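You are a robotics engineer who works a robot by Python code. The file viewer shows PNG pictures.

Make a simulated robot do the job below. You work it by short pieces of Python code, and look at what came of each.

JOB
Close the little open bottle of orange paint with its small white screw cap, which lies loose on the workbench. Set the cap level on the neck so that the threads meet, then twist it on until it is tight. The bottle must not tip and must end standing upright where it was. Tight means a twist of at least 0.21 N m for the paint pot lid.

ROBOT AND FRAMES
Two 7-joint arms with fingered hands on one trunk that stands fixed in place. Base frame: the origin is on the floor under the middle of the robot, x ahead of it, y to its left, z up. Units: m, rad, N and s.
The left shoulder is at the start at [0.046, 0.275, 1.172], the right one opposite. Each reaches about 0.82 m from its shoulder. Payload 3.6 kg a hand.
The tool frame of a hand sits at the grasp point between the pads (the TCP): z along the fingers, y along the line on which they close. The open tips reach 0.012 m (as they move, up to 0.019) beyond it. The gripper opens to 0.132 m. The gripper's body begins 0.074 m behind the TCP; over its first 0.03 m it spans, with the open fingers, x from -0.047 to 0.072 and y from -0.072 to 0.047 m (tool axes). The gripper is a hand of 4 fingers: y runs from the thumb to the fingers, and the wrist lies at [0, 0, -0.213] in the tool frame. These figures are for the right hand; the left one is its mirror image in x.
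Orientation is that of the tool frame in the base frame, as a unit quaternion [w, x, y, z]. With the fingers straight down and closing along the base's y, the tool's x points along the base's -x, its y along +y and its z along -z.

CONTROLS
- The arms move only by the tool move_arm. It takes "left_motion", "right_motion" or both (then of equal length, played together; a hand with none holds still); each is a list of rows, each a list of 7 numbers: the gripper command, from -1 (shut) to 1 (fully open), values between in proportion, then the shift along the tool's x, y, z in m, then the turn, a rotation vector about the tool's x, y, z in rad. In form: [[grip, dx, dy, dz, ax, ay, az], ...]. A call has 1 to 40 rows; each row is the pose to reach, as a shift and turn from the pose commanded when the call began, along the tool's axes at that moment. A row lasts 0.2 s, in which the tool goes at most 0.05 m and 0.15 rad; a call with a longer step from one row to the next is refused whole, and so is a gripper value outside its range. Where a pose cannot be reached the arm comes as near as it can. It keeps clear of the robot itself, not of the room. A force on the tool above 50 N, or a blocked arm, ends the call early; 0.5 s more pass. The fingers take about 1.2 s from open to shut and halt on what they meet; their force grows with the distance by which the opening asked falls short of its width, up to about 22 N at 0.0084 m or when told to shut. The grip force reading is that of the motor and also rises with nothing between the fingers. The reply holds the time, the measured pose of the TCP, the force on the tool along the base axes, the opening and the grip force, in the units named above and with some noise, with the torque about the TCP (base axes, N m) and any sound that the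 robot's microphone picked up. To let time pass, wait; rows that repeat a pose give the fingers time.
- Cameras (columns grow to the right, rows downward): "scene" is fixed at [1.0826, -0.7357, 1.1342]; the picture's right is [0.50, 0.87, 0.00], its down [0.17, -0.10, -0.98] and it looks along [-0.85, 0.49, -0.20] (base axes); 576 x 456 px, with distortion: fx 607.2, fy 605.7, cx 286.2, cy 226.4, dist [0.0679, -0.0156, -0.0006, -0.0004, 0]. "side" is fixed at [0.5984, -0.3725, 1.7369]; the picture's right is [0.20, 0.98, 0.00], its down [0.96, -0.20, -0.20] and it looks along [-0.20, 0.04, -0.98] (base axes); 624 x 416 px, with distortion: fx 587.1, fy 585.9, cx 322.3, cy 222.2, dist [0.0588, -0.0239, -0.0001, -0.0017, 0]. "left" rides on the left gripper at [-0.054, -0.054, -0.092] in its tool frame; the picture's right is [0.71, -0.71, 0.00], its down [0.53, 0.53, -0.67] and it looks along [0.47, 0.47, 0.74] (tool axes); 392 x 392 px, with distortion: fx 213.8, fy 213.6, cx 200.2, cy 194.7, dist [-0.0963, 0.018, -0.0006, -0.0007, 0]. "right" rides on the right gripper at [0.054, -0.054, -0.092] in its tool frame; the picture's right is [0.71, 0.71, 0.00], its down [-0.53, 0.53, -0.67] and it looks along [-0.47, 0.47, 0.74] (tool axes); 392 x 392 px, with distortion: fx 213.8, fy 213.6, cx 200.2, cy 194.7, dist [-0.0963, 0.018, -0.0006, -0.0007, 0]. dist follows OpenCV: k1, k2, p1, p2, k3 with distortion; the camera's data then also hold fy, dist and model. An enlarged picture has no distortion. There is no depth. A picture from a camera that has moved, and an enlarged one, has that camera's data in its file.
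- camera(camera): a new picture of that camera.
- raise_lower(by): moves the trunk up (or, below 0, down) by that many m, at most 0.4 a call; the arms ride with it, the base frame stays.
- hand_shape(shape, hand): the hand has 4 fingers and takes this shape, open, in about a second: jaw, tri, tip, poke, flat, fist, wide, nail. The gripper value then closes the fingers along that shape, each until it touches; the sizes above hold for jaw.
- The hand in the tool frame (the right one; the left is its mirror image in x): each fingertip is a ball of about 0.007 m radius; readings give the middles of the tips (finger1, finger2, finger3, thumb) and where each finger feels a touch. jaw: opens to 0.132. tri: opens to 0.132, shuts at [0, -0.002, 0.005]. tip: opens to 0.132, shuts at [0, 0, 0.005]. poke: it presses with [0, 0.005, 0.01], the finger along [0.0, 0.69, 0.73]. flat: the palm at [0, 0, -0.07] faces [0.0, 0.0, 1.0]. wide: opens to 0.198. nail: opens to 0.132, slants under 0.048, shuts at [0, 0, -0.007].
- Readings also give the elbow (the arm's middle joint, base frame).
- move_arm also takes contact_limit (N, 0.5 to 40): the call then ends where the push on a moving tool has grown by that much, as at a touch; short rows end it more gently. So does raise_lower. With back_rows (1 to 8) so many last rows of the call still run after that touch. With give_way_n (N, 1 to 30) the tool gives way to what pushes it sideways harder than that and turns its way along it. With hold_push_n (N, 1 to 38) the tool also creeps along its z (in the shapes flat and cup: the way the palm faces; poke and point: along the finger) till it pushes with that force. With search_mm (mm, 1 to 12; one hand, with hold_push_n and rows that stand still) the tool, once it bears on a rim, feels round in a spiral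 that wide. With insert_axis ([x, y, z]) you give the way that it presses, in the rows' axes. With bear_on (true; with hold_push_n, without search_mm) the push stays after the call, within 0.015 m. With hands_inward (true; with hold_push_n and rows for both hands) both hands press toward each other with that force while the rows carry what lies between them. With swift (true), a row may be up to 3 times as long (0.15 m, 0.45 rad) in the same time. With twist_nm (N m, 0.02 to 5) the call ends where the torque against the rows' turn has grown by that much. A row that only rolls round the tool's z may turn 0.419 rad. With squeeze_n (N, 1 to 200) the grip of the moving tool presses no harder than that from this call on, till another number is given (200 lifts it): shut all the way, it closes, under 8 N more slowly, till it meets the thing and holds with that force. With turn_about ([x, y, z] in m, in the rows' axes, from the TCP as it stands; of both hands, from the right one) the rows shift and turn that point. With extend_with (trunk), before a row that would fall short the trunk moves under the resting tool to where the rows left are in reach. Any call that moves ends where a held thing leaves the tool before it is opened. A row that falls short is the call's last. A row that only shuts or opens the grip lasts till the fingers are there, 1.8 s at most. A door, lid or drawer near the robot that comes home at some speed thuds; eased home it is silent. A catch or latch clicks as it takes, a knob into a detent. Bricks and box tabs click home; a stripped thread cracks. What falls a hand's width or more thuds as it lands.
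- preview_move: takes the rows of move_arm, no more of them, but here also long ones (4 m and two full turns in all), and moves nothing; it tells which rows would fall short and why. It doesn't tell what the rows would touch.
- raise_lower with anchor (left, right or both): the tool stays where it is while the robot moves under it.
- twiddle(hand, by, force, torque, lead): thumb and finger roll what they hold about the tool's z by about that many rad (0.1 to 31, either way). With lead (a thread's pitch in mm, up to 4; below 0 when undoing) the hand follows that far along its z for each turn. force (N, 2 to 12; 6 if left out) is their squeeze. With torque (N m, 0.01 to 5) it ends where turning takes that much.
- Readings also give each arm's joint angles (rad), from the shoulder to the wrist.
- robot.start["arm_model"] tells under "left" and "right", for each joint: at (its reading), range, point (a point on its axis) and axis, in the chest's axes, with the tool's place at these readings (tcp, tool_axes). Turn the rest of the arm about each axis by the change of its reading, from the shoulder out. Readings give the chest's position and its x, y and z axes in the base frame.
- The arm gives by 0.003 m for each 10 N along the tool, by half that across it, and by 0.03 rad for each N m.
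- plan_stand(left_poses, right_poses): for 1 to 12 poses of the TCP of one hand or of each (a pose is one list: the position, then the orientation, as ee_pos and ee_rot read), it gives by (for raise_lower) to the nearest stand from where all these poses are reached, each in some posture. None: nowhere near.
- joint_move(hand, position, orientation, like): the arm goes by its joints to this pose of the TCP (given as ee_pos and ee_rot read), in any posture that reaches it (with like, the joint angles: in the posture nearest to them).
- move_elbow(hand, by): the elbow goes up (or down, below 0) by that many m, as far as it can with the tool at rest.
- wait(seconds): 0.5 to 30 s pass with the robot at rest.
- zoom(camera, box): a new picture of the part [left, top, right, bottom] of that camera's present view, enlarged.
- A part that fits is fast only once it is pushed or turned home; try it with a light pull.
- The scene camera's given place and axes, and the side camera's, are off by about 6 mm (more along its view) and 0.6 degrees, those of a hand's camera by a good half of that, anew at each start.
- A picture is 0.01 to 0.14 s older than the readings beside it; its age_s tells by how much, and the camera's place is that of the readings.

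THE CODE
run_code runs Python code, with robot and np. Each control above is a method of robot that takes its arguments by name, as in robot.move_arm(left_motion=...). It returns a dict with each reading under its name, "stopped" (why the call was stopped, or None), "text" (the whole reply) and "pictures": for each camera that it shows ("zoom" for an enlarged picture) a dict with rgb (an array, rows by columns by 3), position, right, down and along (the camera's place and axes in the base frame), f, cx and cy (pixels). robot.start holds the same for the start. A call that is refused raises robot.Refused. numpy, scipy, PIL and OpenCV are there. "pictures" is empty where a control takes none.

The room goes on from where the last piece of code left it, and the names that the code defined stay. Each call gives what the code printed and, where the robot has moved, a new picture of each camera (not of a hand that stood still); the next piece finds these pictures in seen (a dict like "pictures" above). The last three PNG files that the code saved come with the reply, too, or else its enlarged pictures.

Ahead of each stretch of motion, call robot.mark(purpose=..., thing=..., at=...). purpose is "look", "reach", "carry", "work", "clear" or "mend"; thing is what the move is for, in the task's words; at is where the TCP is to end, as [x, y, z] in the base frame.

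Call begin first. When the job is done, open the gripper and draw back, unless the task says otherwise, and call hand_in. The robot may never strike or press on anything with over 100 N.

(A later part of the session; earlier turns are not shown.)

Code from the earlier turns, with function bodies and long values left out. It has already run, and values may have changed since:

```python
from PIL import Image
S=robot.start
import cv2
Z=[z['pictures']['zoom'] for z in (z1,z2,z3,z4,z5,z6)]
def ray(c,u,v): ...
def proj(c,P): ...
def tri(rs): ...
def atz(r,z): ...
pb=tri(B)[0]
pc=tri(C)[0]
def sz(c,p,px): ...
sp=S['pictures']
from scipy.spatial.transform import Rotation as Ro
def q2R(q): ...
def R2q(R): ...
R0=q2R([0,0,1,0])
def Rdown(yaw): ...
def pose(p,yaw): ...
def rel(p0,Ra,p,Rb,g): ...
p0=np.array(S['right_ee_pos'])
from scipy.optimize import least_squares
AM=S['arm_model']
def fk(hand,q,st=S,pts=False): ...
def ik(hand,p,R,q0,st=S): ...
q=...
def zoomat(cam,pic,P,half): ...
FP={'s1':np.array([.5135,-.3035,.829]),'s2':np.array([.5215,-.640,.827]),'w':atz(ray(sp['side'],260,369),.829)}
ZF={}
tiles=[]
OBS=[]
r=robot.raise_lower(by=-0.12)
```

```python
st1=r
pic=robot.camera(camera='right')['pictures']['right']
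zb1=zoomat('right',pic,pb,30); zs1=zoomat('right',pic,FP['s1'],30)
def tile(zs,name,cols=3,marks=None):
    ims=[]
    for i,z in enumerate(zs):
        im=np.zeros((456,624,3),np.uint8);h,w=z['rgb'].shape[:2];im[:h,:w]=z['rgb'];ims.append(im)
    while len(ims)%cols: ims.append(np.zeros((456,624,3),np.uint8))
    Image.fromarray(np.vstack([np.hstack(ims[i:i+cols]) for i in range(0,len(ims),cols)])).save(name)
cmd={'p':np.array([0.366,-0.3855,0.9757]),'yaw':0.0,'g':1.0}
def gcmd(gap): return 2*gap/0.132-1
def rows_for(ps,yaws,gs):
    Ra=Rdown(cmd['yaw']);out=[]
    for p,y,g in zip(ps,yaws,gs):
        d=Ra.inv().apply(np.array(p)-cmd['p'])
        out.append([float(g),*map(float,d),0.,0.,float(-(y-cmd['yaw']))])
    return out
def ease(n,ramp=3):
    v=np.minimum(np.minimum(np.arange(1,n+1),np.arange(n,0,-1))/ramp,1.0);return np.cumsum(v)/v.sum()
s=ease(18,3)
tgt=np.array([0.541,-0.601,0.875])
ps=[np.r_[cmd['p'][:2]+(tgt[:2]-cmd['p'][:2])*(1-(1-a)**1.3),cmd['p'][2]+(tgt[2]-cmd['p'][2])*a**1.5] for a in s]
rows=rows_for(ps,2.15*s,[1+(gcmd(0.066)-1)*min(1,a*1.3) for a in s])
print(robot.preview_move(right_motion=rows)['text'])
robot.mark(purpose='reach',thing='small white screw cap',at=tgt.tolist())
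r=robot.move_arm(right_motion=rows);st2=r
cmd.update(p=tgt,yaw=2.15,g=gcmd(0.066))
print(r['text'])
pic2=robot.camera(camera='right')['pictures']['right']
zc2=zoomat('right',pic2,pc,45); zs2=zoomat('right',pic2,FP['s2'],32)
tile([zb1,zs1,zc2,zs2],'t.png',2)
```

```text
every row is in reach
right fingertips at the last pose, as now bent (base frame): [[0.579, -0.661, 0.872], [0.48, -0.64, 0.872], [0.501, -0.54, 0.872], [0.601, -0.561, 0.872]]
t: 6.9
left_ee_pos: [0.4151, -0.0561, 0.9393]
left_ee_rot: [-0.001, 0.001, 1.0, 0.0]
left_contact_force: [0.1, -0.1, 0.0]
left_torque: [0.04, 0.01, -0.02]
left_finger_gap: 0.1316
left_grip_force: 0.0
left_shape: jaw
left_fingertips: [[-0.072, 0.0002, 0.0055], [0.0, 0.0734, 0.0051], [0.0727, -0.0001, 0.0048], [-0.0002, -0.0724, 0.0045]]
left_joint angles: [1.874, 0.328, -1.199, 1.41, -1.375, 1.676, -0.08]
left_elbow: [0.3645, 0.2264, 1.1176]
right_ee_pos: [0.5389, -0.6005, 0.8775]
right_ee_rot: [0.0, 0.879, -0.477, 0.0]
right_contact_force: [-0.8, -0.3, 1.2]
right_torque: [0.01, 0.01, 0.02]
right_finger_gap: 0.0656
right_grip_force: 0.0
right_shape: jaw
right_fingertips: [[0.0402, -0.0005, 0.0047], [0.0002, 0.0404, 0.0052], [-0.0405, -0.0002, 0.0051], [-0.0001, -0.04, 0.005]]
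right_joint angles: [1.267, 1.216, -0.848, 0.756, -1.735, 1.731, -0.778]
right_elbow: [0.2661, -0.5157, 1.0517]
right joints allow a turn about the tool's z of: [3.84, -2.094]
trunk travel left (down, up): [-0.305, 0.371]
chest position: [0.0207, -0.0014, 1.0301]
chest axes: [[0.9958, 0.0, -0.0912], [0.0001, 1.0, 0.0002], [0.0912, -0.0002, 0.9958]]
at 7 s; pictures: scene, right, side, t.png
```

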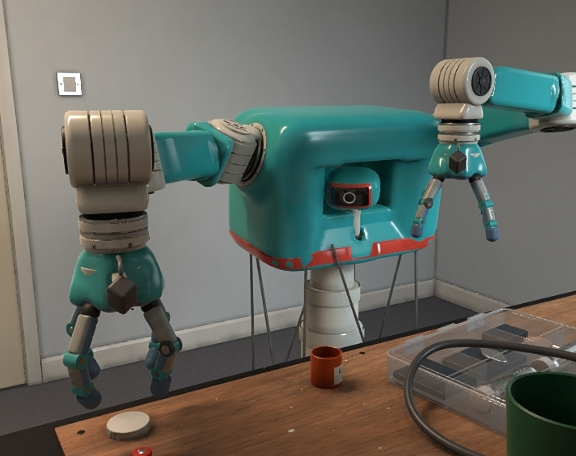

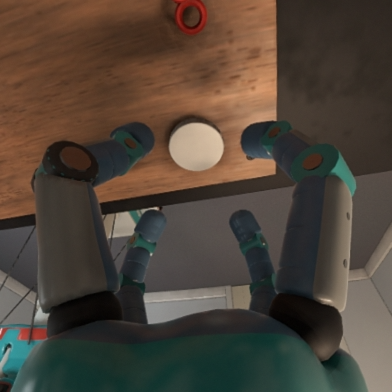

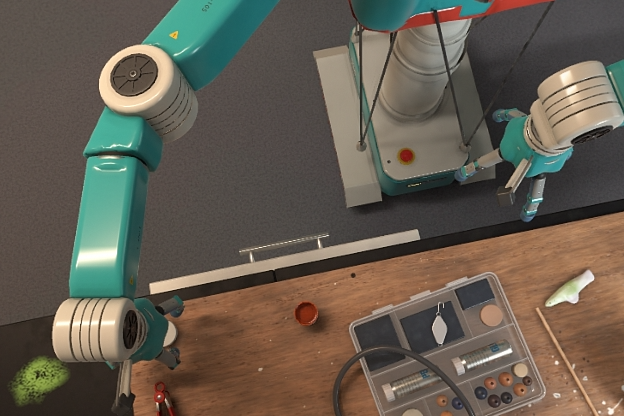

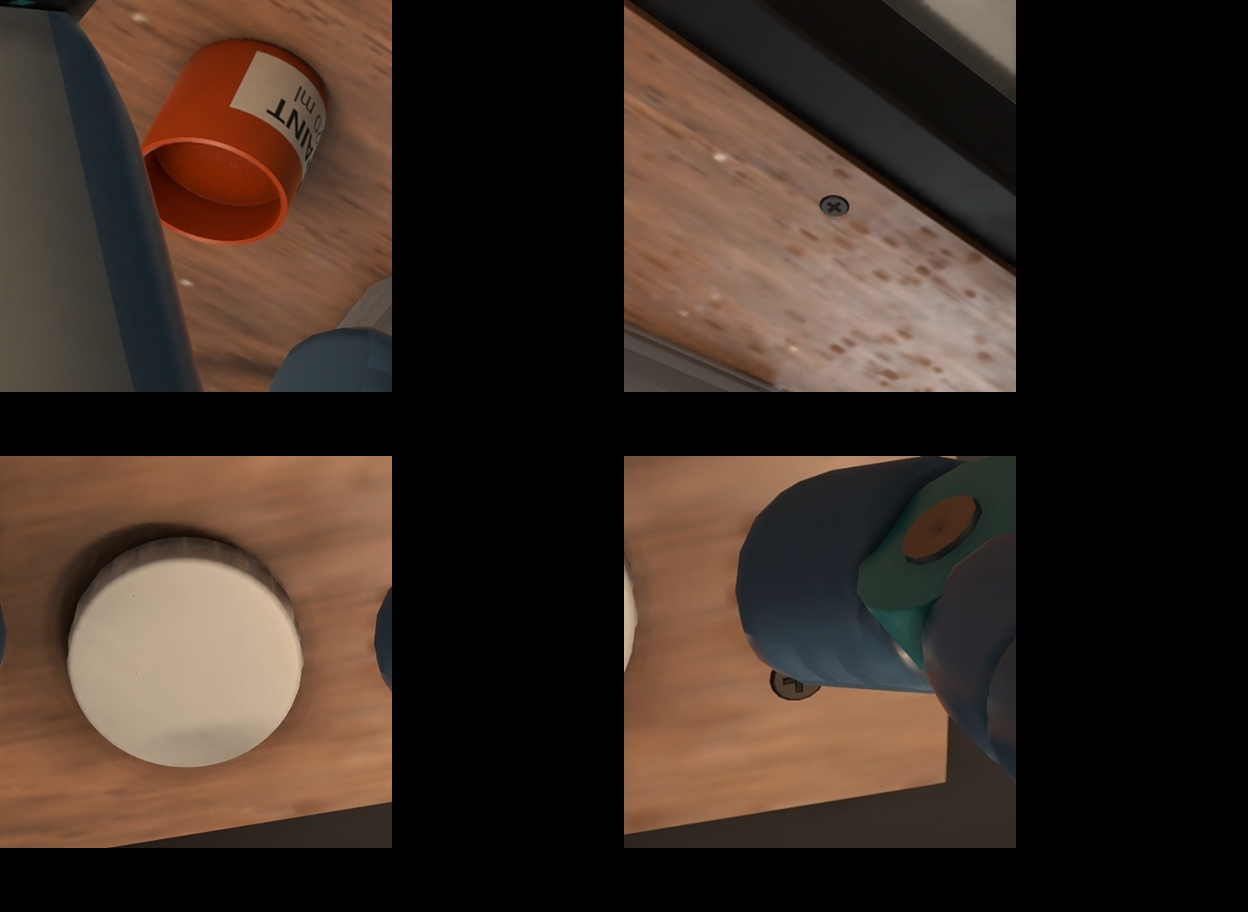

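```python
for i in range(3):
    c=robot.camera(camera='right');print(c['pictures']['right']['position'],c['pictures']['right']['along'],c['text'][:200])
for cam,pic_,k,u,v in [('right',zb1,'B',215,190.5),('right',zb1,'a',138,17.5),('right',zs1,'s1',210,205.5),('right',zs1,'b',96,157)]:
    OBS.append((cam,pic_,k,u,v,1))
for cam,pic_,k,u,v in [('right',zc2,'C',185,207.5),('right',zs2,'s2',171,227)]:
    OBS.append((cam,pic_,k,u,v,2))
names=['s1','s2','w','a','b']
def corr(pic,x,extra=None):
    # x: 3 shift (camera axes), 3 rot (camera axes)
    M=np.stack([pic['right'],pic['down'],pic['along']],1)
    U,_,Vt=np.linalg.svd(M);M=U@Vt
    M2=M@Ro.from_rotvec(x[3:6]).as_matrix();p=pic['position']+M@x[:3]
    if extra is not None:
        p=p+extra[:3];M2=Ro.from_rotvec(extra[3:]).as_matrix()@M2
    d=dict(pic);d.update(position=p,right=M2[:,0],down=M2[:,1],along=M2[:,2]);return d
def solve(OBS,nv,cons=None):
    x0=np.r_[np.zeros(18),np.zeros(6*nv),.828,pb,pc,np.array([[.5135,-.3035],[.5215,-.64],[.618,-.47],[.555,-.42],[.52,-.33]]).ravel()]
    def un(x):
        D={'scene':x[:6],'side':x[6:12],'right':x[12:18],'v':x[18:18+6*nv].reshape(nv,6)};y=x[18+6*nv:]
        D['z']=y[0];D['B']=y[1:4];D['C']=y[4:7]
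        for i,n in enumerate(names): D[n]=np.r_[y[7+2*i:9+2*i],y[0]+(0.0005 if n[0]=='s' else 0)]
        return D
    def f(x):
        D=un(x);e=[]
        for cam,pic,k,u,v,vi in OBS:
            c=corr(pic,D[cam],D['v'][vi] if cam=='right' else None)
            e+=list((proj(c,D[k])[0]-[u,v])/(2.0 if k in 'BC' else 1.2))
        for cam,sc in (('scene',1),('side',1),('right',.55)):
            e+=list(D[cam]/(sc*np.array([.004,.004,.007,.007,.007,.007])))
        e+=list((D['v']/np.array([.0006]*3+[.001]*3)).ravel())
        e+=[(D['B'][2]-D['z']-.036)/.001,(D['C'][2]-D['z']-.009)/.001]
        if cons: e+=cons(D)
        return np.array(e)
    s=least_squares(f,x0,x_scale=1e-3);D=un(s.x)
    cov=np.linalg.inv(s.jac.T@s.jac);D['sd']=un(np.sqrt(np.diag(cov)));D['res']=s.fun
    return D
D=solve(OBS,3)
np.set_printoptions(precision=4,suppress=True,linewidth=150)
for k in ('scene','side','right','v','z','B','C'): print(k,D[k],'+-',D['sd'][k] if k!='v' else '')
print(D['res'][:2*len(OBS)].round(1))
```

```text
[ 0.6136 -0.617   0.9691] [-0.6533  0.1391 -0.7442] taken
[ 0.6136 -0.617   0.9691] [-0.6533  0.1391 -0.7442] taken
[ 0.6136 -0.617   0.9691] [-0.6533  0.1391 -0.7442] taken
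scene [-0.0006  0.0002 -0.0012 -0.0017  0.0063  0.012 ] +- [0.0021 0.0025 0.003  0.002  0.0032 0.0016]
side [ 0.0011 -0.     -0.0029 -0.0041  0.0067  0.0064] +- [0.0031 0.0033 0.0039 0.0037 0.0034 0.0031]
right [ 0.0008 -0.0011 -0.002   0.0068  0.004  -0.0032] +- [0.0012 0.0017 0.002  0.0031 0.0029 0.0026]
v [[-0.0007 -0.0002 -0.0004 -0.0005  0.001   0.0002]
 [ 0.0007  0.0002  0.0005  0.0005 -0.0007 -0.0002]
 [ 0.0001 -0.     -0.0001  0.0001 -0.0002  0.0003]] +- 
z 0.8240280888201237 +- 0.002663456584254978
B [ 0.5578 -0.3826  0.8596] +- [0.0009 0.0006 0.0026]
C [ 0.5411 -0.6001  0.8324] +- [0.0008 0.001  0.0027]
[-0.3 -0.6  0.3  0.4  0.2 -0.9 -0.1 -0.3 -0.  -0.1  0.2 -0.1  0.4 -0.7 -0.   0.2  0.2  0.1  0.1 -0.5 -0.1 -0.8  0.   0.6  0.1 -1.2  0.7  0.4 -0.7
  1.5 -0.6  1.  -0.1  2.3  0.4  0.3 -0.3  0.8 -0.2 -1.2 -1.3  0.6  1.1 -0.3 -0.5  0.8 -0.1 -0.2 -0.2  2.8  0.1 -1.4]
at 7 s; pictures: none, as the robot has not moved
```

```python
def toolcam(st,pic):
    R=q2R(st['right_ee_rot']);return R.inv().apply(pic['position']-np.array(st['right_ee_pos']))
print(toolcam(S,sp['right']),toolcam(st1,pic),toolcam(st2,pic2))
cmd['p']=np.array([0.539,-0.6007,0.8773])
zs_=[0.872,0.864,0.856,0.849,0.8445,0.842]+list(np.arange(0.841,0.8305,-0.001))
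xy=np.array([0.5411,-0.6001])
ps=[np.r_[cmd['p'][:2]+(xy-cmd['p'][:2])*min(1,(i+1)/3),z] for i,z in enumerate(zs_)]
gs=[gcmd(0.066-0.011*min(1,(i+1)/3)) for i in range(len(ps))]
robot.mark(purpose='reach',thing='small white screw cap',at=[0.5411,-0.6001,0.836])
r=robot.move_arm(right_motion=rows_for(ps,[2.15]*len(ps),gs),contact_limit=2.5);st3=r
print(r['text'])
pic3=robot.camera(camera='right')['pictures']['right']
zc3=zoomat('right',pic3,D['C'],75)
zc3s=robot.zoom(camera='scene',box=[75,370,185,456])['pictures']['zoom']
```

```text
[ 0.0531 -0.0541 -0.0935] [ 0.0553 -0.0535 -0.0933] [ 0.0545 -0.0536 -0.0916]
t: 11.3
left_ee_pos: [0.4152, -0.056, 0.9393]
left_ee_rot: [-0.001, 0.001, 1.0, 0.0]
left_contact_force: [0.5, 0.3, 0.0]
left_torque: [0.01, 0.01, -0.03]
left_finger_gap: 0.1316
left_grip_force: 0.1
left_shape: jaw
left_fingertips: [[-0.072, 0.0002, 0.0055], [0.0, 0.0734, 0.0051], [0.0727, -0.0001, 0.0048], [-0.0002, -0.0724, 0.0045]]
left_joint angles: [1.874, 0.328, -1.199, 1.41, -1.375, 1.676, -0.08]
left_elbow: [0.3645, 0.2264, 1.1176]
right_ee_pos: [0.5416, -0.5997, 0.833]
right_ee_rot: [0.0, 0.879, -0.477, 0.0]
right_contact_force: [-0.7, -0.1, 1.7]
right_torque: [0.04, 0.03, -0.01]
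right_finger_gap: 0.0557
right_grip_force: 0.1
right_shape: jaw
right_fingertips: [[0.0345, -0.0006, 0.0049], [-0.0001, 0.0341, 0.0045], [-0.0335, -0.0001, 0.0053], [0.0001, -0.0341, 0.0052]]
right_touch: [[0.0331, -0.0003, 0.013], [-0.0001, 0.0345, 0.0131], [-0.0338, 0.0004, 0.0129], -]
right_joint angles: [1.19, 1.187, -0.852, 0.756, -1.724, 1.648, -0.773]
right_elbow: [0.2672, -0.5155, 1.0301]
right joints allow a turn about the tool's z of: [3.84, -2.094]
trunk travel left (down, up): [-0.307, 0.369]
chest position: [0.0208, -0.0014, 1.0301]
chest axes: [[0.9958, 0.0, -0.0913], [0.0, 1.0, 0.0001], [0.0913, -0.0001, 0.9958]]
stopped in row 17 (right hand): the force on the tool changed by as much as was asked; the commanded pose now lies on the row's line, as far along as the tool got
at 11 s; pictures: scene, right, side, 057_zoom.png, 058_zoom.png
```

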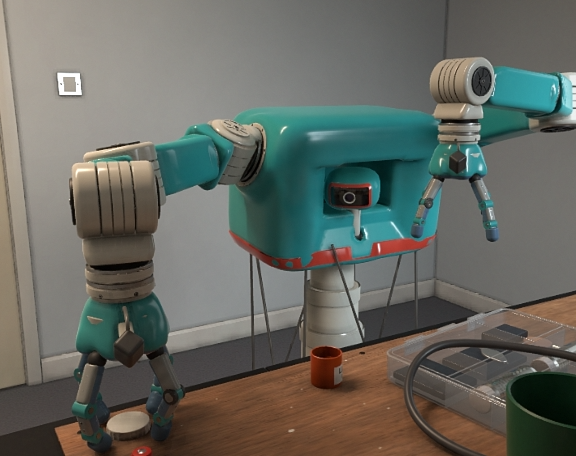

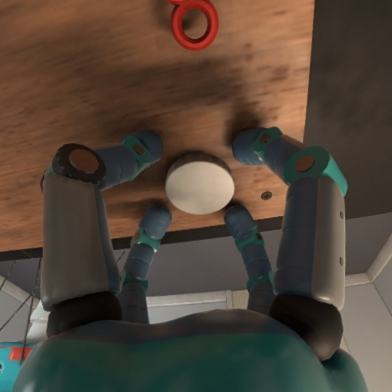

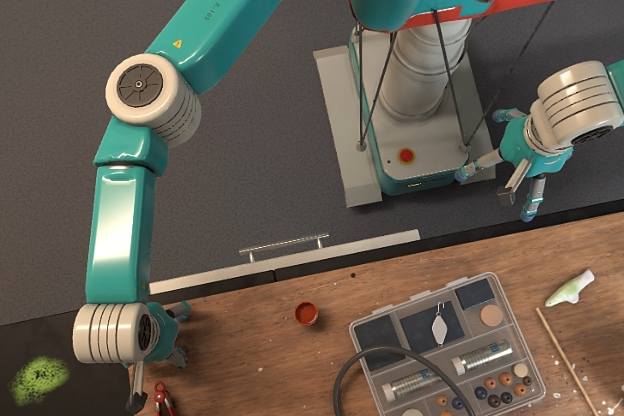

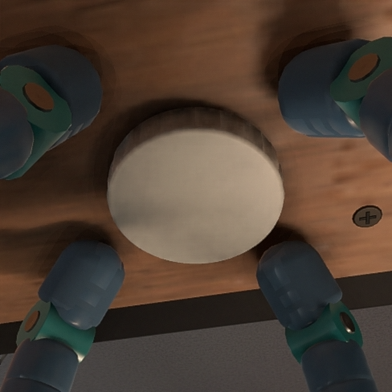

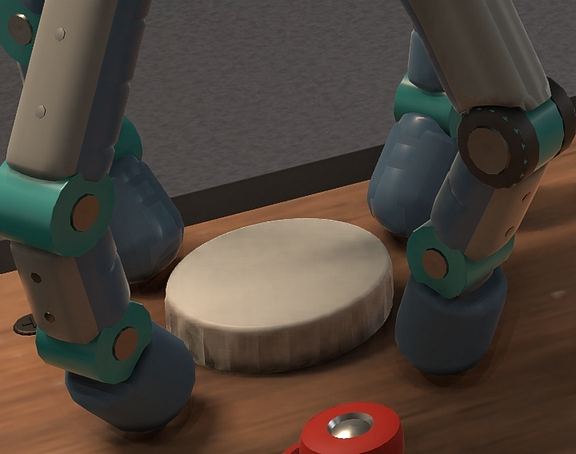

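```python
robot.mark(purpose='reach',thing='small white screw cap',at=[0.5413,-0.600,0.833])
r=robot.move_arm(right_motion=[[-1,0,0,-0.0002,0,0,0]]*2,squeeze_n=12);st4=r
def show(r): print('\n'.join(l for l in r['text'].split('\n') if not l.startswith('left')))
show(r)
pic4=robot.camera(camera='right')['pictures']['right']
zc4=zoomat('right',pic4,D['C'],60)
zc4s=robot.zoom(camera='scene',box=[75,370,185,456])['pictures']['zoom']
```

```text
t: 12.6
right_ee_pos: [0.5421, -0.5995, 0.8331]
right_ee_rot: [0.0, 0.879, -0.477, 0.0]
right_contact_force: [0.2, 0.1, 0.2]
right_torque: [0.0, 0.02, 0.01]
right_finger_gap: 0.0362
right_grip_force: 10.8
right_shape: jaw
right_fingertips: [[0.0244, -0.0009, 0.0047], [-0.0004, 0.0281, 0.0051], [-0.0271, -0.0002, 0.0048], [-0.0001, -0.0238, 0.0059]]
right_touch: [[0.0194, 0.0008, 0.005], [0.0003, 0.0212, 0.006], [-0.0209, 0.0, 0.0066], [-0.0006, -0.0179, 0.0063]]
right_joint angles: [1.192, 1.187, -0.852, 0.756, -1.724, 1.648, -0.775]
right_elbow: [0.2672, -0.5155, 1.0301]
right joints allow a turn about the tool's z of: [3.84, -2.094]
trunk travel left (down, up): [-0.307, 0.369]
chest position: [0.0209, -0.0014, 1.0301]
chest axes: [[0.9958, 0.0, -0.0914], [0.0, 1.0, 0.0001], [0.0914, -0.0001, 0.9958]]
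at 13 s; pictures: scene, right, side, 062_zoom.png, 063_zoom.png
```

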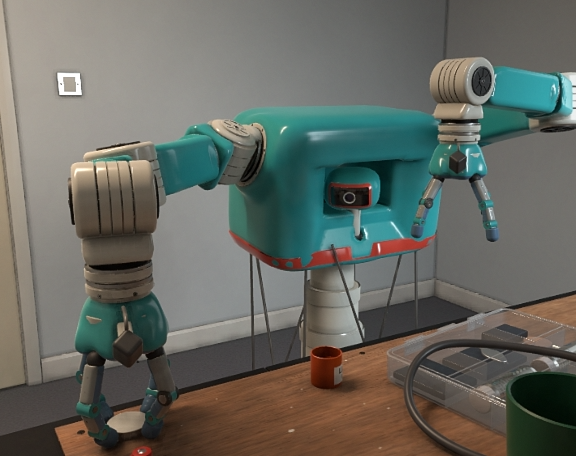

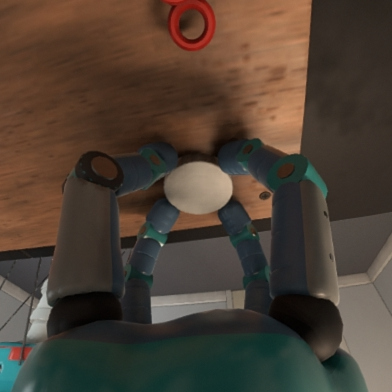

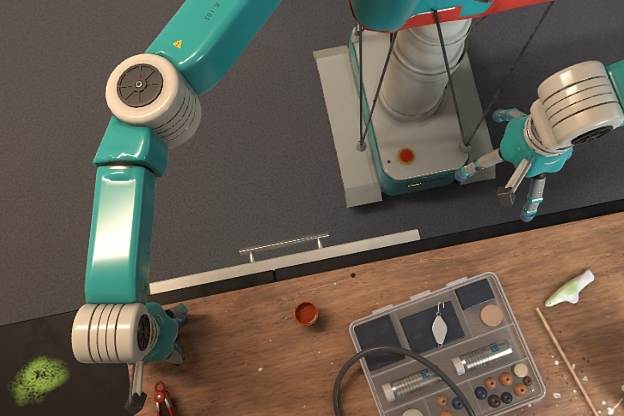

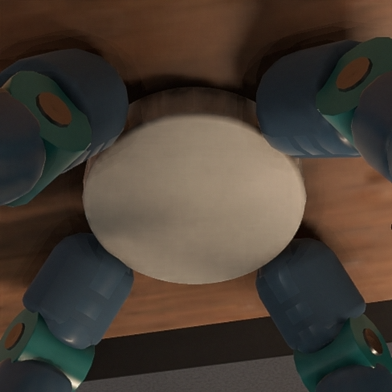

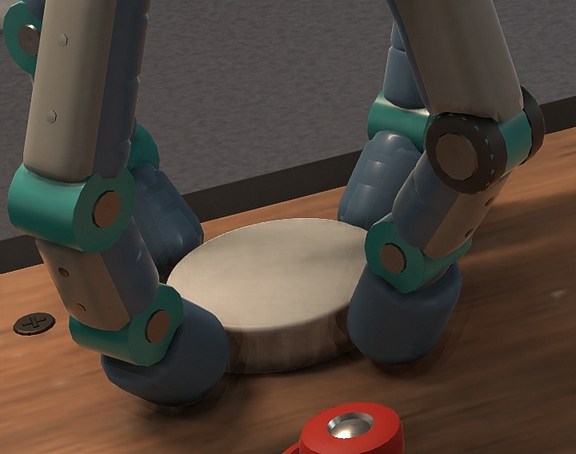

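```python
cmd['p']=np.array([0.5418,-0.5997,0.8331])
capT=np.array([-0.0012,0.002,0])
YB=4.7
tgt=np.array([0.5578,-0.3826,0.886])-Rdown(YB).apply(capT)
q=np.array(st4['right_joint angles'])
for a in np.linspace(0,1,6)[1:]:
    q,e1,e2=ik('right',cmd['p']+(tgt-cmd['p'])*a,Rdown(2.15+(YB-2.15)*a),q,st4)
print(q,tgt)
s=ease(20,3)
ps=[cmd['p']+[0,0,0.004],cmd['p']+[0,0,0.012]];ys=[2.15,2.15]
for i,a in enumerate(s):
    t=(i+1)/len(s)
    z=np.interp(t,[0,.1,.2,.3,.4,.7,.85,1],[.845,.867,.885,.896,.90,.90,.894,tgt[2]])
    ps.append(np.r_[cmd['p'][:2]+(tgt[:2]-cmd['p'][:2])*a,z]);ys.append(2.15+(YB-2.15)*a)
rows=rows_for(ps,ys,[-1]*len(ps))
pv=robot.preview_move(right_motion=rows)['text'];print(pv)
if pv.startswith('every'):
    robot.mark(purpose='carry',thing='small white screw cap',at=tgt.tolist())
    r=robot.move_arm(right_motion=rows);st5=r;show(r)
    cmd.update(p=tgt,yaw=YB)
    pic5=robot.camera(camera='right')['pictures']['right']
    zc5=robot.zoom(camera='right',box=[140,105,260,225])['pictures']['zoom']
    zc5s=robot.zoom(camera='scene',box=[275,310,377,395])['pictures']['zoom']
```

```text
[ 1.3144  1.0945 -0.8972  1.3272 -1.644   1.7762 -2.6364] [ 0.5558 -0.3814  0.886 ]
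every row is in reach
right fingertips at the last pose, as now bent (base frame): [[0.556, -0.358, 0.881], [0.584, -0.382, 0.881], [0.556, -0.409, 0.881], [0.532, -0.381, 0.879]]
t: 15.7
right_ee_pos: [0.5501, -0.4926, 0.8994]
right_ee_rot: [0.001, 0.992, 0.126, 0.0]
right_contact_force: [-0.2, 1.3, 0.1]
right_torque: [0.0, 0.01, 0.01]
right_finger_gap: 0.0154
right_grip_force: 0.1
right_shape: jaw
right_fingertips: [[0.0145, -0.0002, 0.0061], [0.0002, 0.0159, 0.0061], [-0.0152, -0.0002, 0.0052], [-0.0006, -0.0128, 0.0048]]
right_joint angles: [1.292, 1.22, -0.867, 1.129, -1.653, 1.785, -1.642]
right_elbow: [0.2654, -0.5135, 1.0532]
right joints allow a turn about the tool's z of: [4.712, -1.222]
trunk travel left (down, up): [-0.307, 0.369]
chest position: [0.0207, -0.0016, 1.0301]
chest axes: [[0.9958, 0.0001, -0.0912], [0.0, 1.0, 0.0003], [0.0912, -0.0003, 0.9958]]
heard: thud
stopped in row 14 (right hand): the held thing left the tool; the commanded pose is now the measured one
at 16 s; pictures: scene, right, side, 068_zoom.png, 069_zoom.png
```

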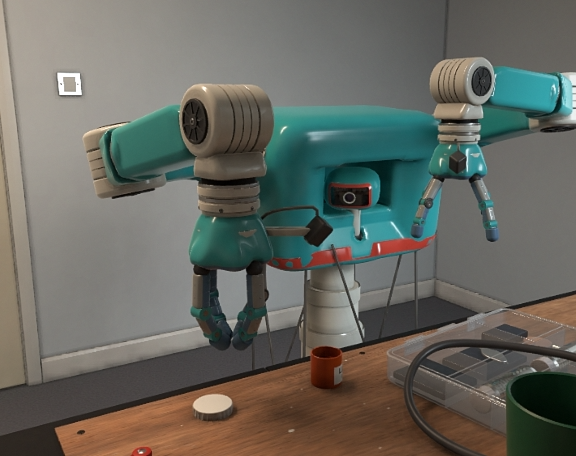

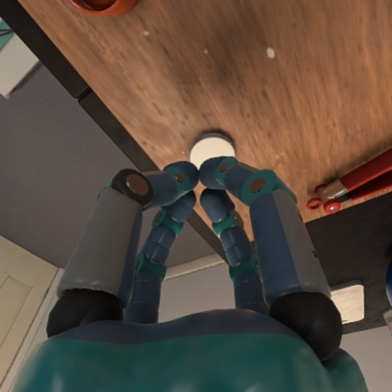

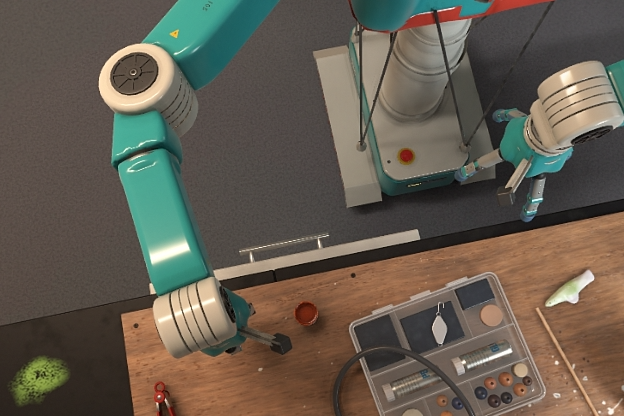

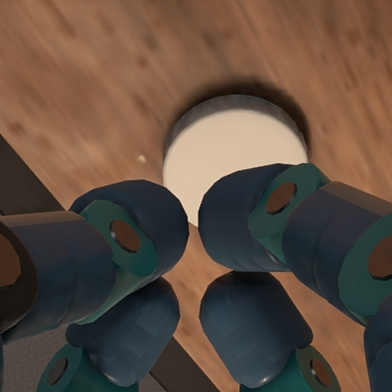

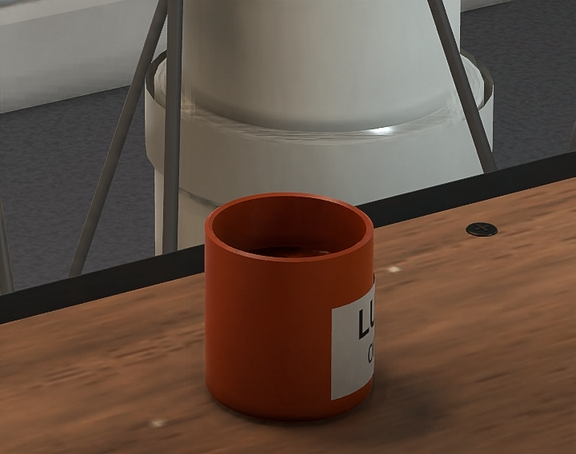

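```python
cmd.update(p=np.array(st5['right_ee_pos']),yaw=float((q2R(st5['right_ee_rot'])*R0.inv()).as_rotvec()[2]%(2*np.pi)))
print(cmd)
scn=robot.camera(camera='scene')['pictures']['scene']
zc6s=robot.zoom(camera='scene',box=[180,380,246,432])['pictures']['zoom']
zw5=zoomat('right',pic5,D['w'],32)
za5=zoomat('right',pic5,D['a'],32)
zb5=robot.zoom(camera='right',box=[65,0,145,80])['pictures']['zoom']
zc5b=robot.zoom(camera='right',box=[178,118,246,186])['pictures']['zoom']
print(proj(zw5,D['w']),proj(za5,D['a']))
tile([zc6s,zw5,za5,zb5,zc5b],'t.png',3)
Image.fromarray(zc6s['rgb']).resize((1152,908),Image.LANCZOS).save('c.png')
```

```text
{'p': array([ 0.5501, -0.4926,  0.8994]), 'yaw': 3.394273216698117, 'g': 0.0}
[[192.913  205.5263]] [[203.962 180.102]]
at 16 s; pictures: t.png, c.png
```

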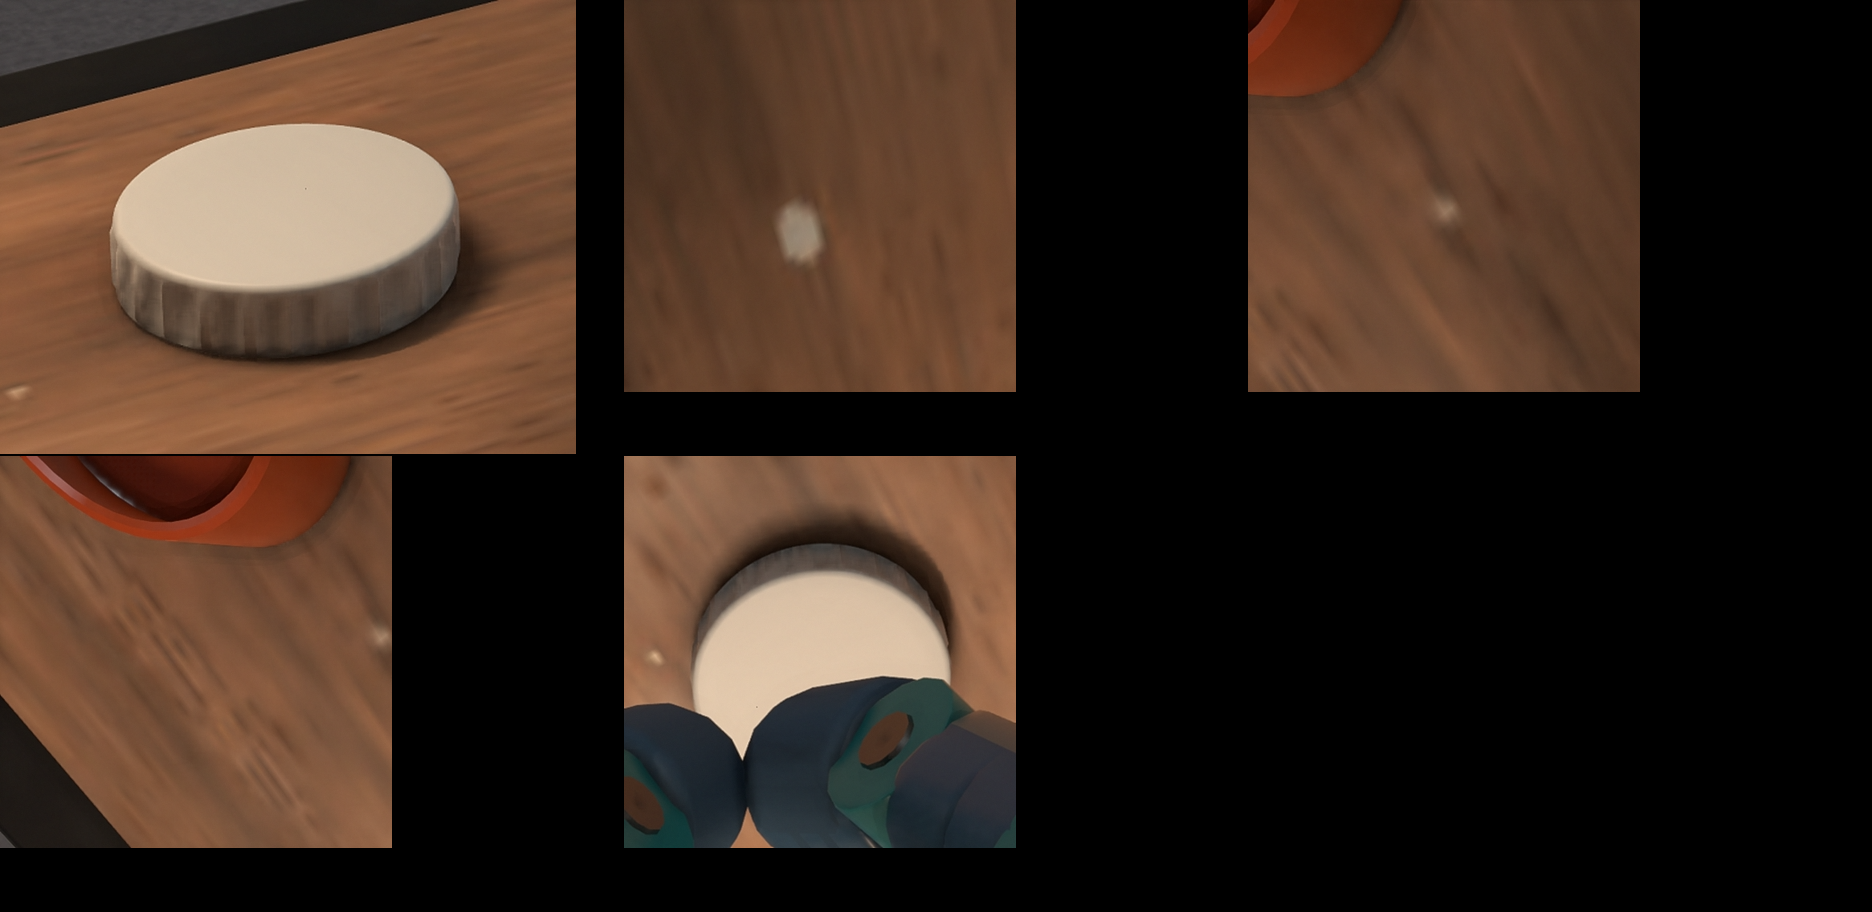

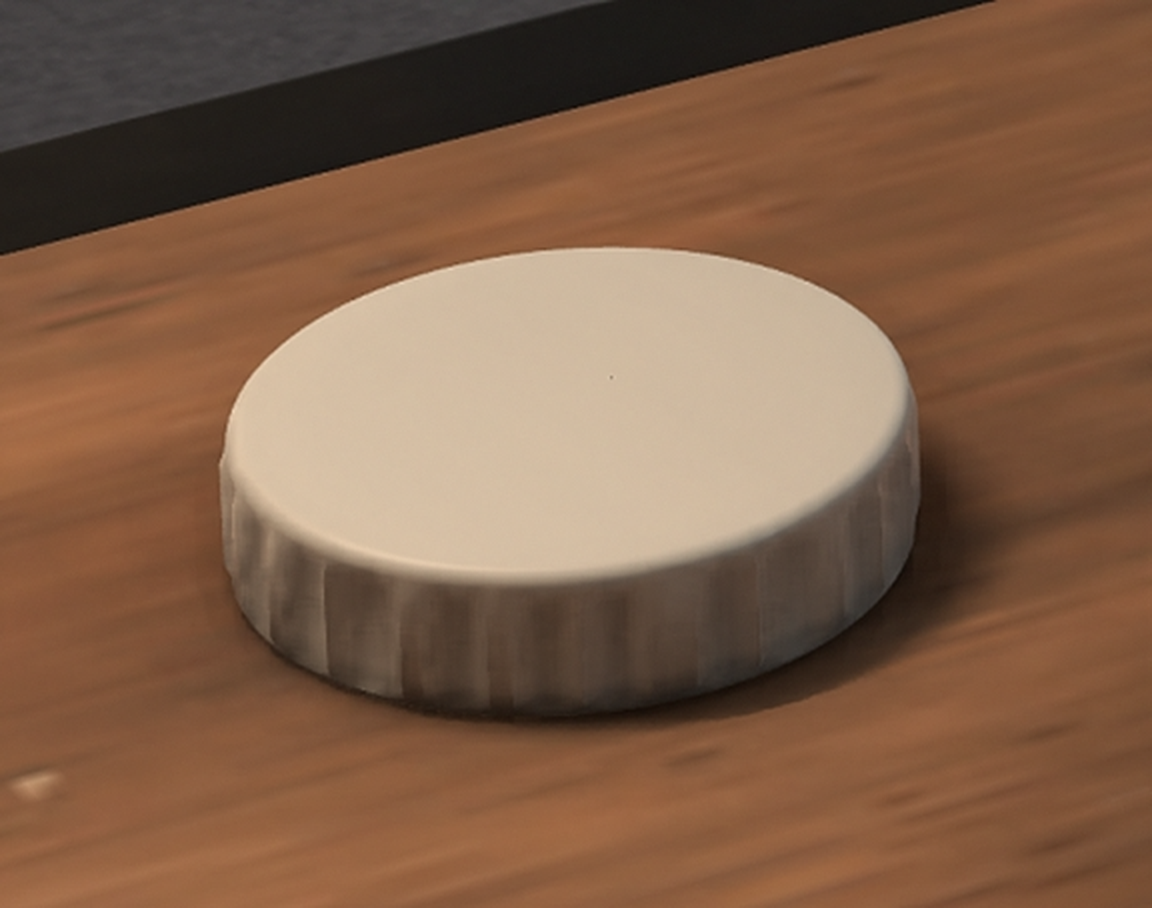

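```python
for cam,pic_,k,u,v,vi in [('right',zc3,'C',196,196,3),('right',zc3,'s2',367,216,3),('right',zw5,'w',175.5,232.5,4),('right',za5,'a',197,210,4)]:
    OBS.append((cam,pic_,k,u,v,vi))
cons=lambda D:[(D['z']-0.8205)/0.001]
D=solve(OBS,5,cons)
for k in ('scene','side','right','v','z','B','C'): print(k,D[k],'+-',D['sd'][k] if k!='v' else '')
print(D['res'][:2*len(OBS)].round(1))
cs=corr(zc6s,D['scene']);ch=corr(zc5b,D['right'],D['v'][4])
C2=atz(ray(cs,285,207),D['z']+0.0088);print(C2, atz(ray(ch,197,226),D['z']+0.0088))
def circ(c,r,n=90):
    t=np.linspace(0,2*np.pi,n);return np.array(c)+np.stack([r*np.cos(t),r*np.sin(t),0*t],1)
def draw(pic,curves,sc=2):
    im=cv2.resize(pic['rgb'],None,fx=sc,fy=sc,interpolation=cv2.INTER_CUBIC).copy()
    for cv_,col in curves:
        for u,v in proj(pic,cv_): cv2.circle(im,(int(round((u+.5)*sc-.5)),int(round((v+.5)*sc-.5))),1,col,-1)
    return im
cur=[(circ(C2,.0205),(0,255,0)),(circ(C2-[0,0,.0088],.0205),(0,160,255))]
a=draw(cs,cur);b=draw(ch,cur)
im=np.zeros((908,1152+784,3),np.uint8);im[:,:1152]=a;im[:784,1152:]=b
Image.fromarray(im).save('t.png')
```

```text
scene [-0.0002  0.0025 -0.0028 -0.002   0.0055  0.0121] +- [0.002  0.0016 0.0023 0.002  0.0029 0.0016]
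side [ 0.0015  0.     -0.0023 -0.0045  0.0062  0.0065] +- [0.0031 0.0033 0.0031 0.0036 0.0033 0.0029]
right [ 0.0013 -0.002   0.0001  0.0093  0.0028 -0.002 ] +- [0.0009 0.0009 0.0011 0.0025 0.0027 0.0024]
v [[-0.0008 -0.0002 -0.0002 -0.0006  0.001   0.0004]
 [ 0.0005  0.0002  0.0004  0.0005 -0.0005 -0.0002]
 [ 0.0007 -0.0005 -0.0004 -0.0001 -0.0005  0.0005]
 [-0.0005  0.0007  0.0004  0.0002  0.0002 -0.0001]
 [ 0.0001 -0.0002 -0.0003 -0.0001 -0.     -0.0002]] +- 
z 0.8208805785026057 +- 0.000919659259086481
B [ 0.5578 -0.3826  0.8566] +- [0.0007 0.0005 0.001 ]
C [ 0.5412 -0.6008  0.8292] +- [0.0006 0.0006 0.001 ]
[-0.3 -0.6  0.3  0.4  0.2 -1.1  0.1 -0.1 -0.2  0.   0.1 -0.   0.3 -0.9  0.3  0.6  0.3  0.1  0.2 -0.5 -0.2 -0.7 -0.   0.7  0.1 -1.2  0.7  0.4 -0.7
  1.8 -0.6  1.1 -0.2  2.4  0.1  0.  -0.3  0.4 -0.1 -1.2 -1.3  0.6  1.  -0.4 -0.3  0.8 -0.1 -0.3 -0.2  2.5  0.3 -1.5 -0.2  1.  -0.4 -0.1 -0.3  0.3
  0.3 -0.3]
[ 0.5517 -0.5174  0.8297] [ 0.5515 -0.5161  0.8297]
at 16 s; pictures: t.png
```

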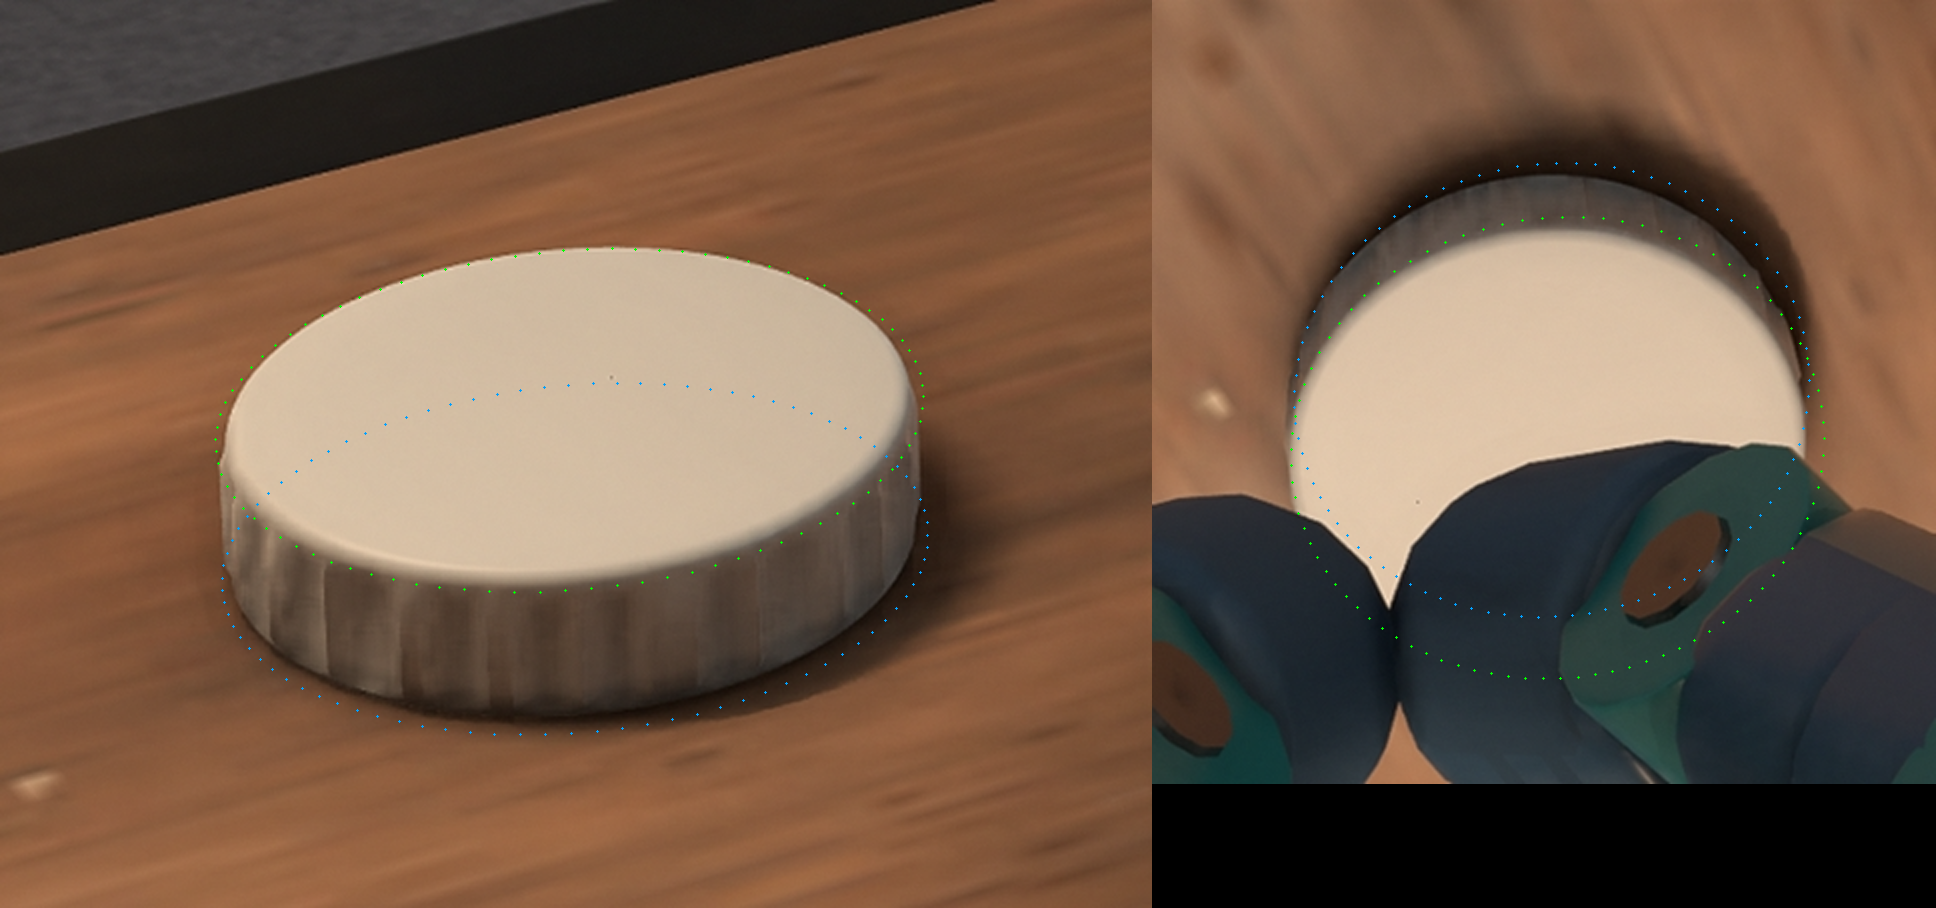

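```python
cS=corr(sp['scene'],D['scene']);cT=corr(sp['side'],D['side'])
# cable polylines
ps_scene=np.array([(1150,712),(1050,692),(950,683),(880,692),(835,722),(815,780),(825,830),(865,875),(915,908)])/2
ps_side=np.array([(940,830),(890,760),(830,710),(770,693),(720,708),(685,750),(670,800),(672,830)])/2
def dens(p,n=200):
    t=np.linspace(0,len(p)-1,n);return np.stack([np.interp(t,np.arange(len(p)),p[:,i]) for i in (0,1)],1)
RS=[ray(cS,*uv) for uv in dens(ps_scene)]
for uv in ps_side:
    rt=ray(cT,*uv);c=[tri([rt,x]) for x in RS];c=[x for x in c if 0.81<x[0][2]<0.93]
    c.sort(key=lambda x:x[1][0]);print(uv,c[0][0],round(c[0][1][0],4))
print('box corner',tri([ray(cS,387,354),ray(cT,350,328)]))
for uv in [(350,328),(365,370),(380,410)]: print(atz(ray(cT,*uv),0.85))
```

```text
[470. 415.] [ 0.7361 -0.193   0.8784] 0.0094
[445. 380.] [ 0.6919 -0.2076  0.8722] 0.0003
[415. 355.] [ 0.6497 -0.2408  0.871 ] 0.0003
[385.  346.5] [ 0.6289 -0.2804  0.8677] 0.0003
[360. 354.] [ 0.6322 -0.3174  0.858 ] 0.0001
[342.5 375. ] [ 0.6578 -0.348   0.8291] 0.0
[335. 400.] [ 0.6845 -0.3669  0.8876] 0.0
[336. 415.] [ 0.7114 -0.3696  0.8285] 0.0001
box corner (array([ 0.5924, -0.3239,  0.8544]), [np.float64(0.0007241687235609179), np.float64(0.0007241687235609105)])
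[ 0.5928 -0.3232  0.85  ]
[ 0.6564 -0.3147  0.85  ]
[ 0.7152 -0.3059  0.85  ]
at 16 s; pictures: none, as the robot has not moved
```

```python
C2=np.array([0.5511,-0.5168,0.829])
robot.mark(purpose='mend',thing='small white screw cap',at=[0.5511,-0.5168,0.845])
r=robot.hand_shape(shape='nail',hand='right');show(r)
s=ease(7,2);tgt=np.array([0.5511,-0.5168,0.845])
ps=[np.r_[cmd['p'][:2]+(tgt[:2]-cmd['p'][:2])*min(1,a*1.3),cmd['p'][2]+(tgt[2]-cmd['p'][2])*a] for a in s]
rows=rows_for(ps,[cmd['yaw']+(3.0-cmd['yaw'])*a for a in s],[1+(gcmd(0.048)-1)*min(1,(i+1)/5) for i in range(7)])
r=robot.move_arm(right_motion=rows);st6=r;show(r)
cmd.update(p=tgt,yaw=3.0)
pic6=robot.camera(camera='right')['pictures']['right']
zc6=robot.zoom(camera='right',box=[130,105,270,245])['pictures']['zoom']
zc6t=robot.zoom(camera='scene',box=[160,345,270,432])['pictures']['zoom']
```

```text
t: 17.0
right_ee_pos: [0.5502, -0.4923, 0.8994]
right_ee_rot: [0.001, 0.992, 0.126, 0.0]
right_contact_force: [-0.4, 0.2, 0.1]
right_torque: [0.0, 0.03, 0.03]
right_finger_gap: 0.1315
right_grip_force: 0.0
right_shape: nail
right_fingertips: [[0.0884, 0.0001, -0.0031], [0.0001, 0.0697, 0.007], [-0.0879, -0.0004, -0.0035], [0.0011, -0.0697, 0.0063]]
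right_joint angles: [1.29, 1.22, -0.867, 1.129, -1.653, 1.785, -1.642]
right_elbow: [0.2654, -0.5135, 1.0532]
trunk travel left (down, up): [-0.307, 0.369]
chest position: [0.0209, -0.0014, 1.0301]
chest axes: [[0.9958, 0.0, -0.0914], [0.0, 1.0, 0.0001], [0.0914, -0.0001, 0.9958]]
t: 18.9
right_ee_pos: [0.5509, -0.5179, 0.8459]
right_ee_rot: [0.0, 0.998, -0.068, -0.001]
right_contact_force: [-0.2, 0.4, 0.1]
right_torque: [0.03, 0.0, 0.01]
right_finger_gap: 0.0527
right_grip_force: 0.1
right_shape: nail
right_fingertips: [[0.0928, -0.0004, -0.0059], [0.0005, 0.0304, -0.0058], [-0.0957, -0.0004, -0.0104], [0.0001, -0.0306, -0.0039]]
right_joint angles: [1.192, 1.204, -0.874, 1.072, -1.674, 1.679, -1.33]
right_elbow: [0.2603, -0.5183, 1.0321]
right joints allow a turn about the tool's z of: [4.363, -1.571]
trunk travel left (down, up): [-0.307, 0.369]
chest position: [0.0208, -0.0013, 1.0301]
chest axes: [[0.9958, 0.0, -0.0913], [0.0, 1.0, 0.0], [0.0913, 0.0, 0.9958]]
at 19 s; pictures: scene, right, side, 080_zoom.png, 081_zoom.png
```

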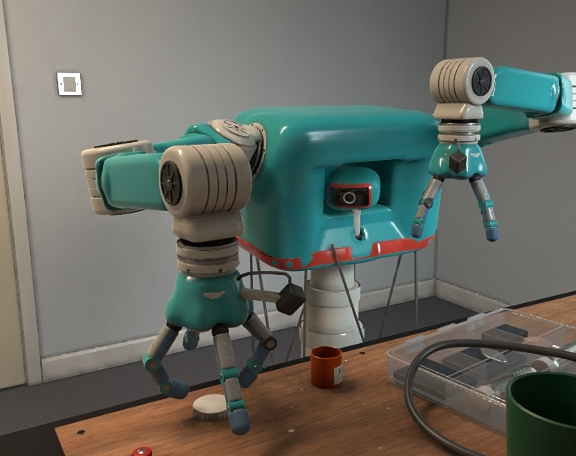

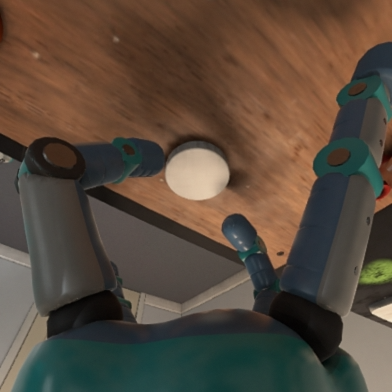

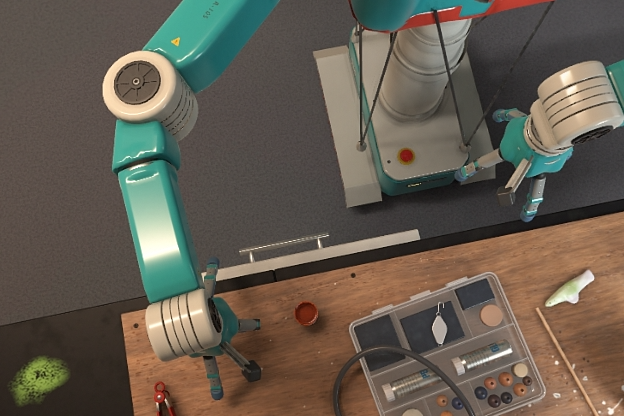

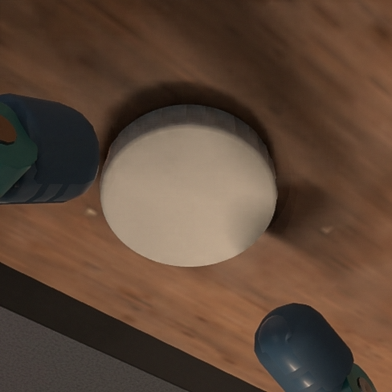

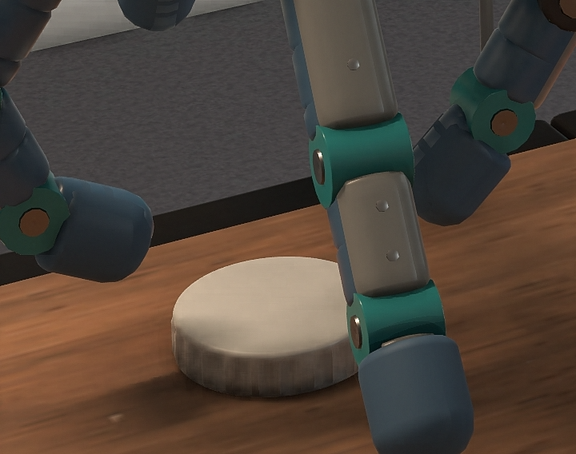

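```python
r=robot.wait(seconds=0.5);st6=r;show(r)
pic6=robot.camera(camera='right')['pictures']['right']
zc6=robot.zoom(camera='right',box=[130,105,270,245])['pictures']['zoom']
CAMT=np.array([0.054,-0.054,-0.092])
def intool(pic):
    # nominal camera in the tool frame, then calibrated correction
    al=np.array([-0.4738,0.4738,0.7423]);ri=np.array([1,1,0])/np.sqrt(2);al/=np.linalg.norm(al);dn=np.cross(al,ri)
    d=dict(pic);d.update(position=CAMT,right=ri,down=dn,along=al);return corr(d,D['right'])
Rr=q2R(st6['right_ee_rot']);print(Rr.inv().apply(pic6['along']),Rr.inv().apply(pic6['right']),toolcam(st6,pic6))
c=corr(zc6,D['right'])
P=atz(ray(c,189,195),0.829);print(P,Rr.inv().apply(P-np.array(st6['right_ee_pos'])))
ct=intool(zc6);Pt=atz(ray(ct,189,195),st6['right_ee_pos'][2]-0.829);print(Pt)
Image.fromarray(draw(ct,[(circ(Pt,.0203),(0,255,0)),(circ(Pt+[0,0,.008],.0203),(0,160,255)),(np.array(st6['right_fingertips'])[[1,3]],(255,0,0))])).save('t.png')
```

```text
t: 19.4
right_ee_pos: [0.5509, -0.5179, 0.8461]
right_ee_rot: [0.001, 0.998, -0.067, 0.0]
right_contact_force: [0.5, 0.2, -1.0]
right_mean force: [0.0, 0.09, 0.15]
right_torque: [-0.01, -0.01, 0.01]
right_finger_gap: 0.0472
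right_grip_force: 0.1
right_shape: nail
right_fingertips: [[0.0912, 0.0001, -0.0045], [-0.0002, 0.0273, -0.008], [-0.096, -0.0001, -0.0086], [-0.0001, -0.0297, -0.005]]
right_joint angles: [1.192, 1.204, -0.874, 1.072, -1.674, 1.679, -1.332]
right_elbow: [0.2603, -0.5183, 1.0321]
trunk travel left (down, up): [-0.307, 0.369]
chest position: [0.0209, -0.0014, 1.0301]
chest axes: [[0.9958, 0.0, -0.0914], [0.0, 1.0, 0.0001], [0.0914, -0.0001, 0.9958]]
[-0.4738  0.4707  0.7444] [0.7068 0.7074 0.0025] [ 0.0541 -0.0557 -0.092 ]
[ 0.5512 -0.5159  0.829 ] [-0.     -0.002   0.0171]
[-0.0003  0.0002  0.0171]
at 19 s; pictures: scene, right, side, t.png
```

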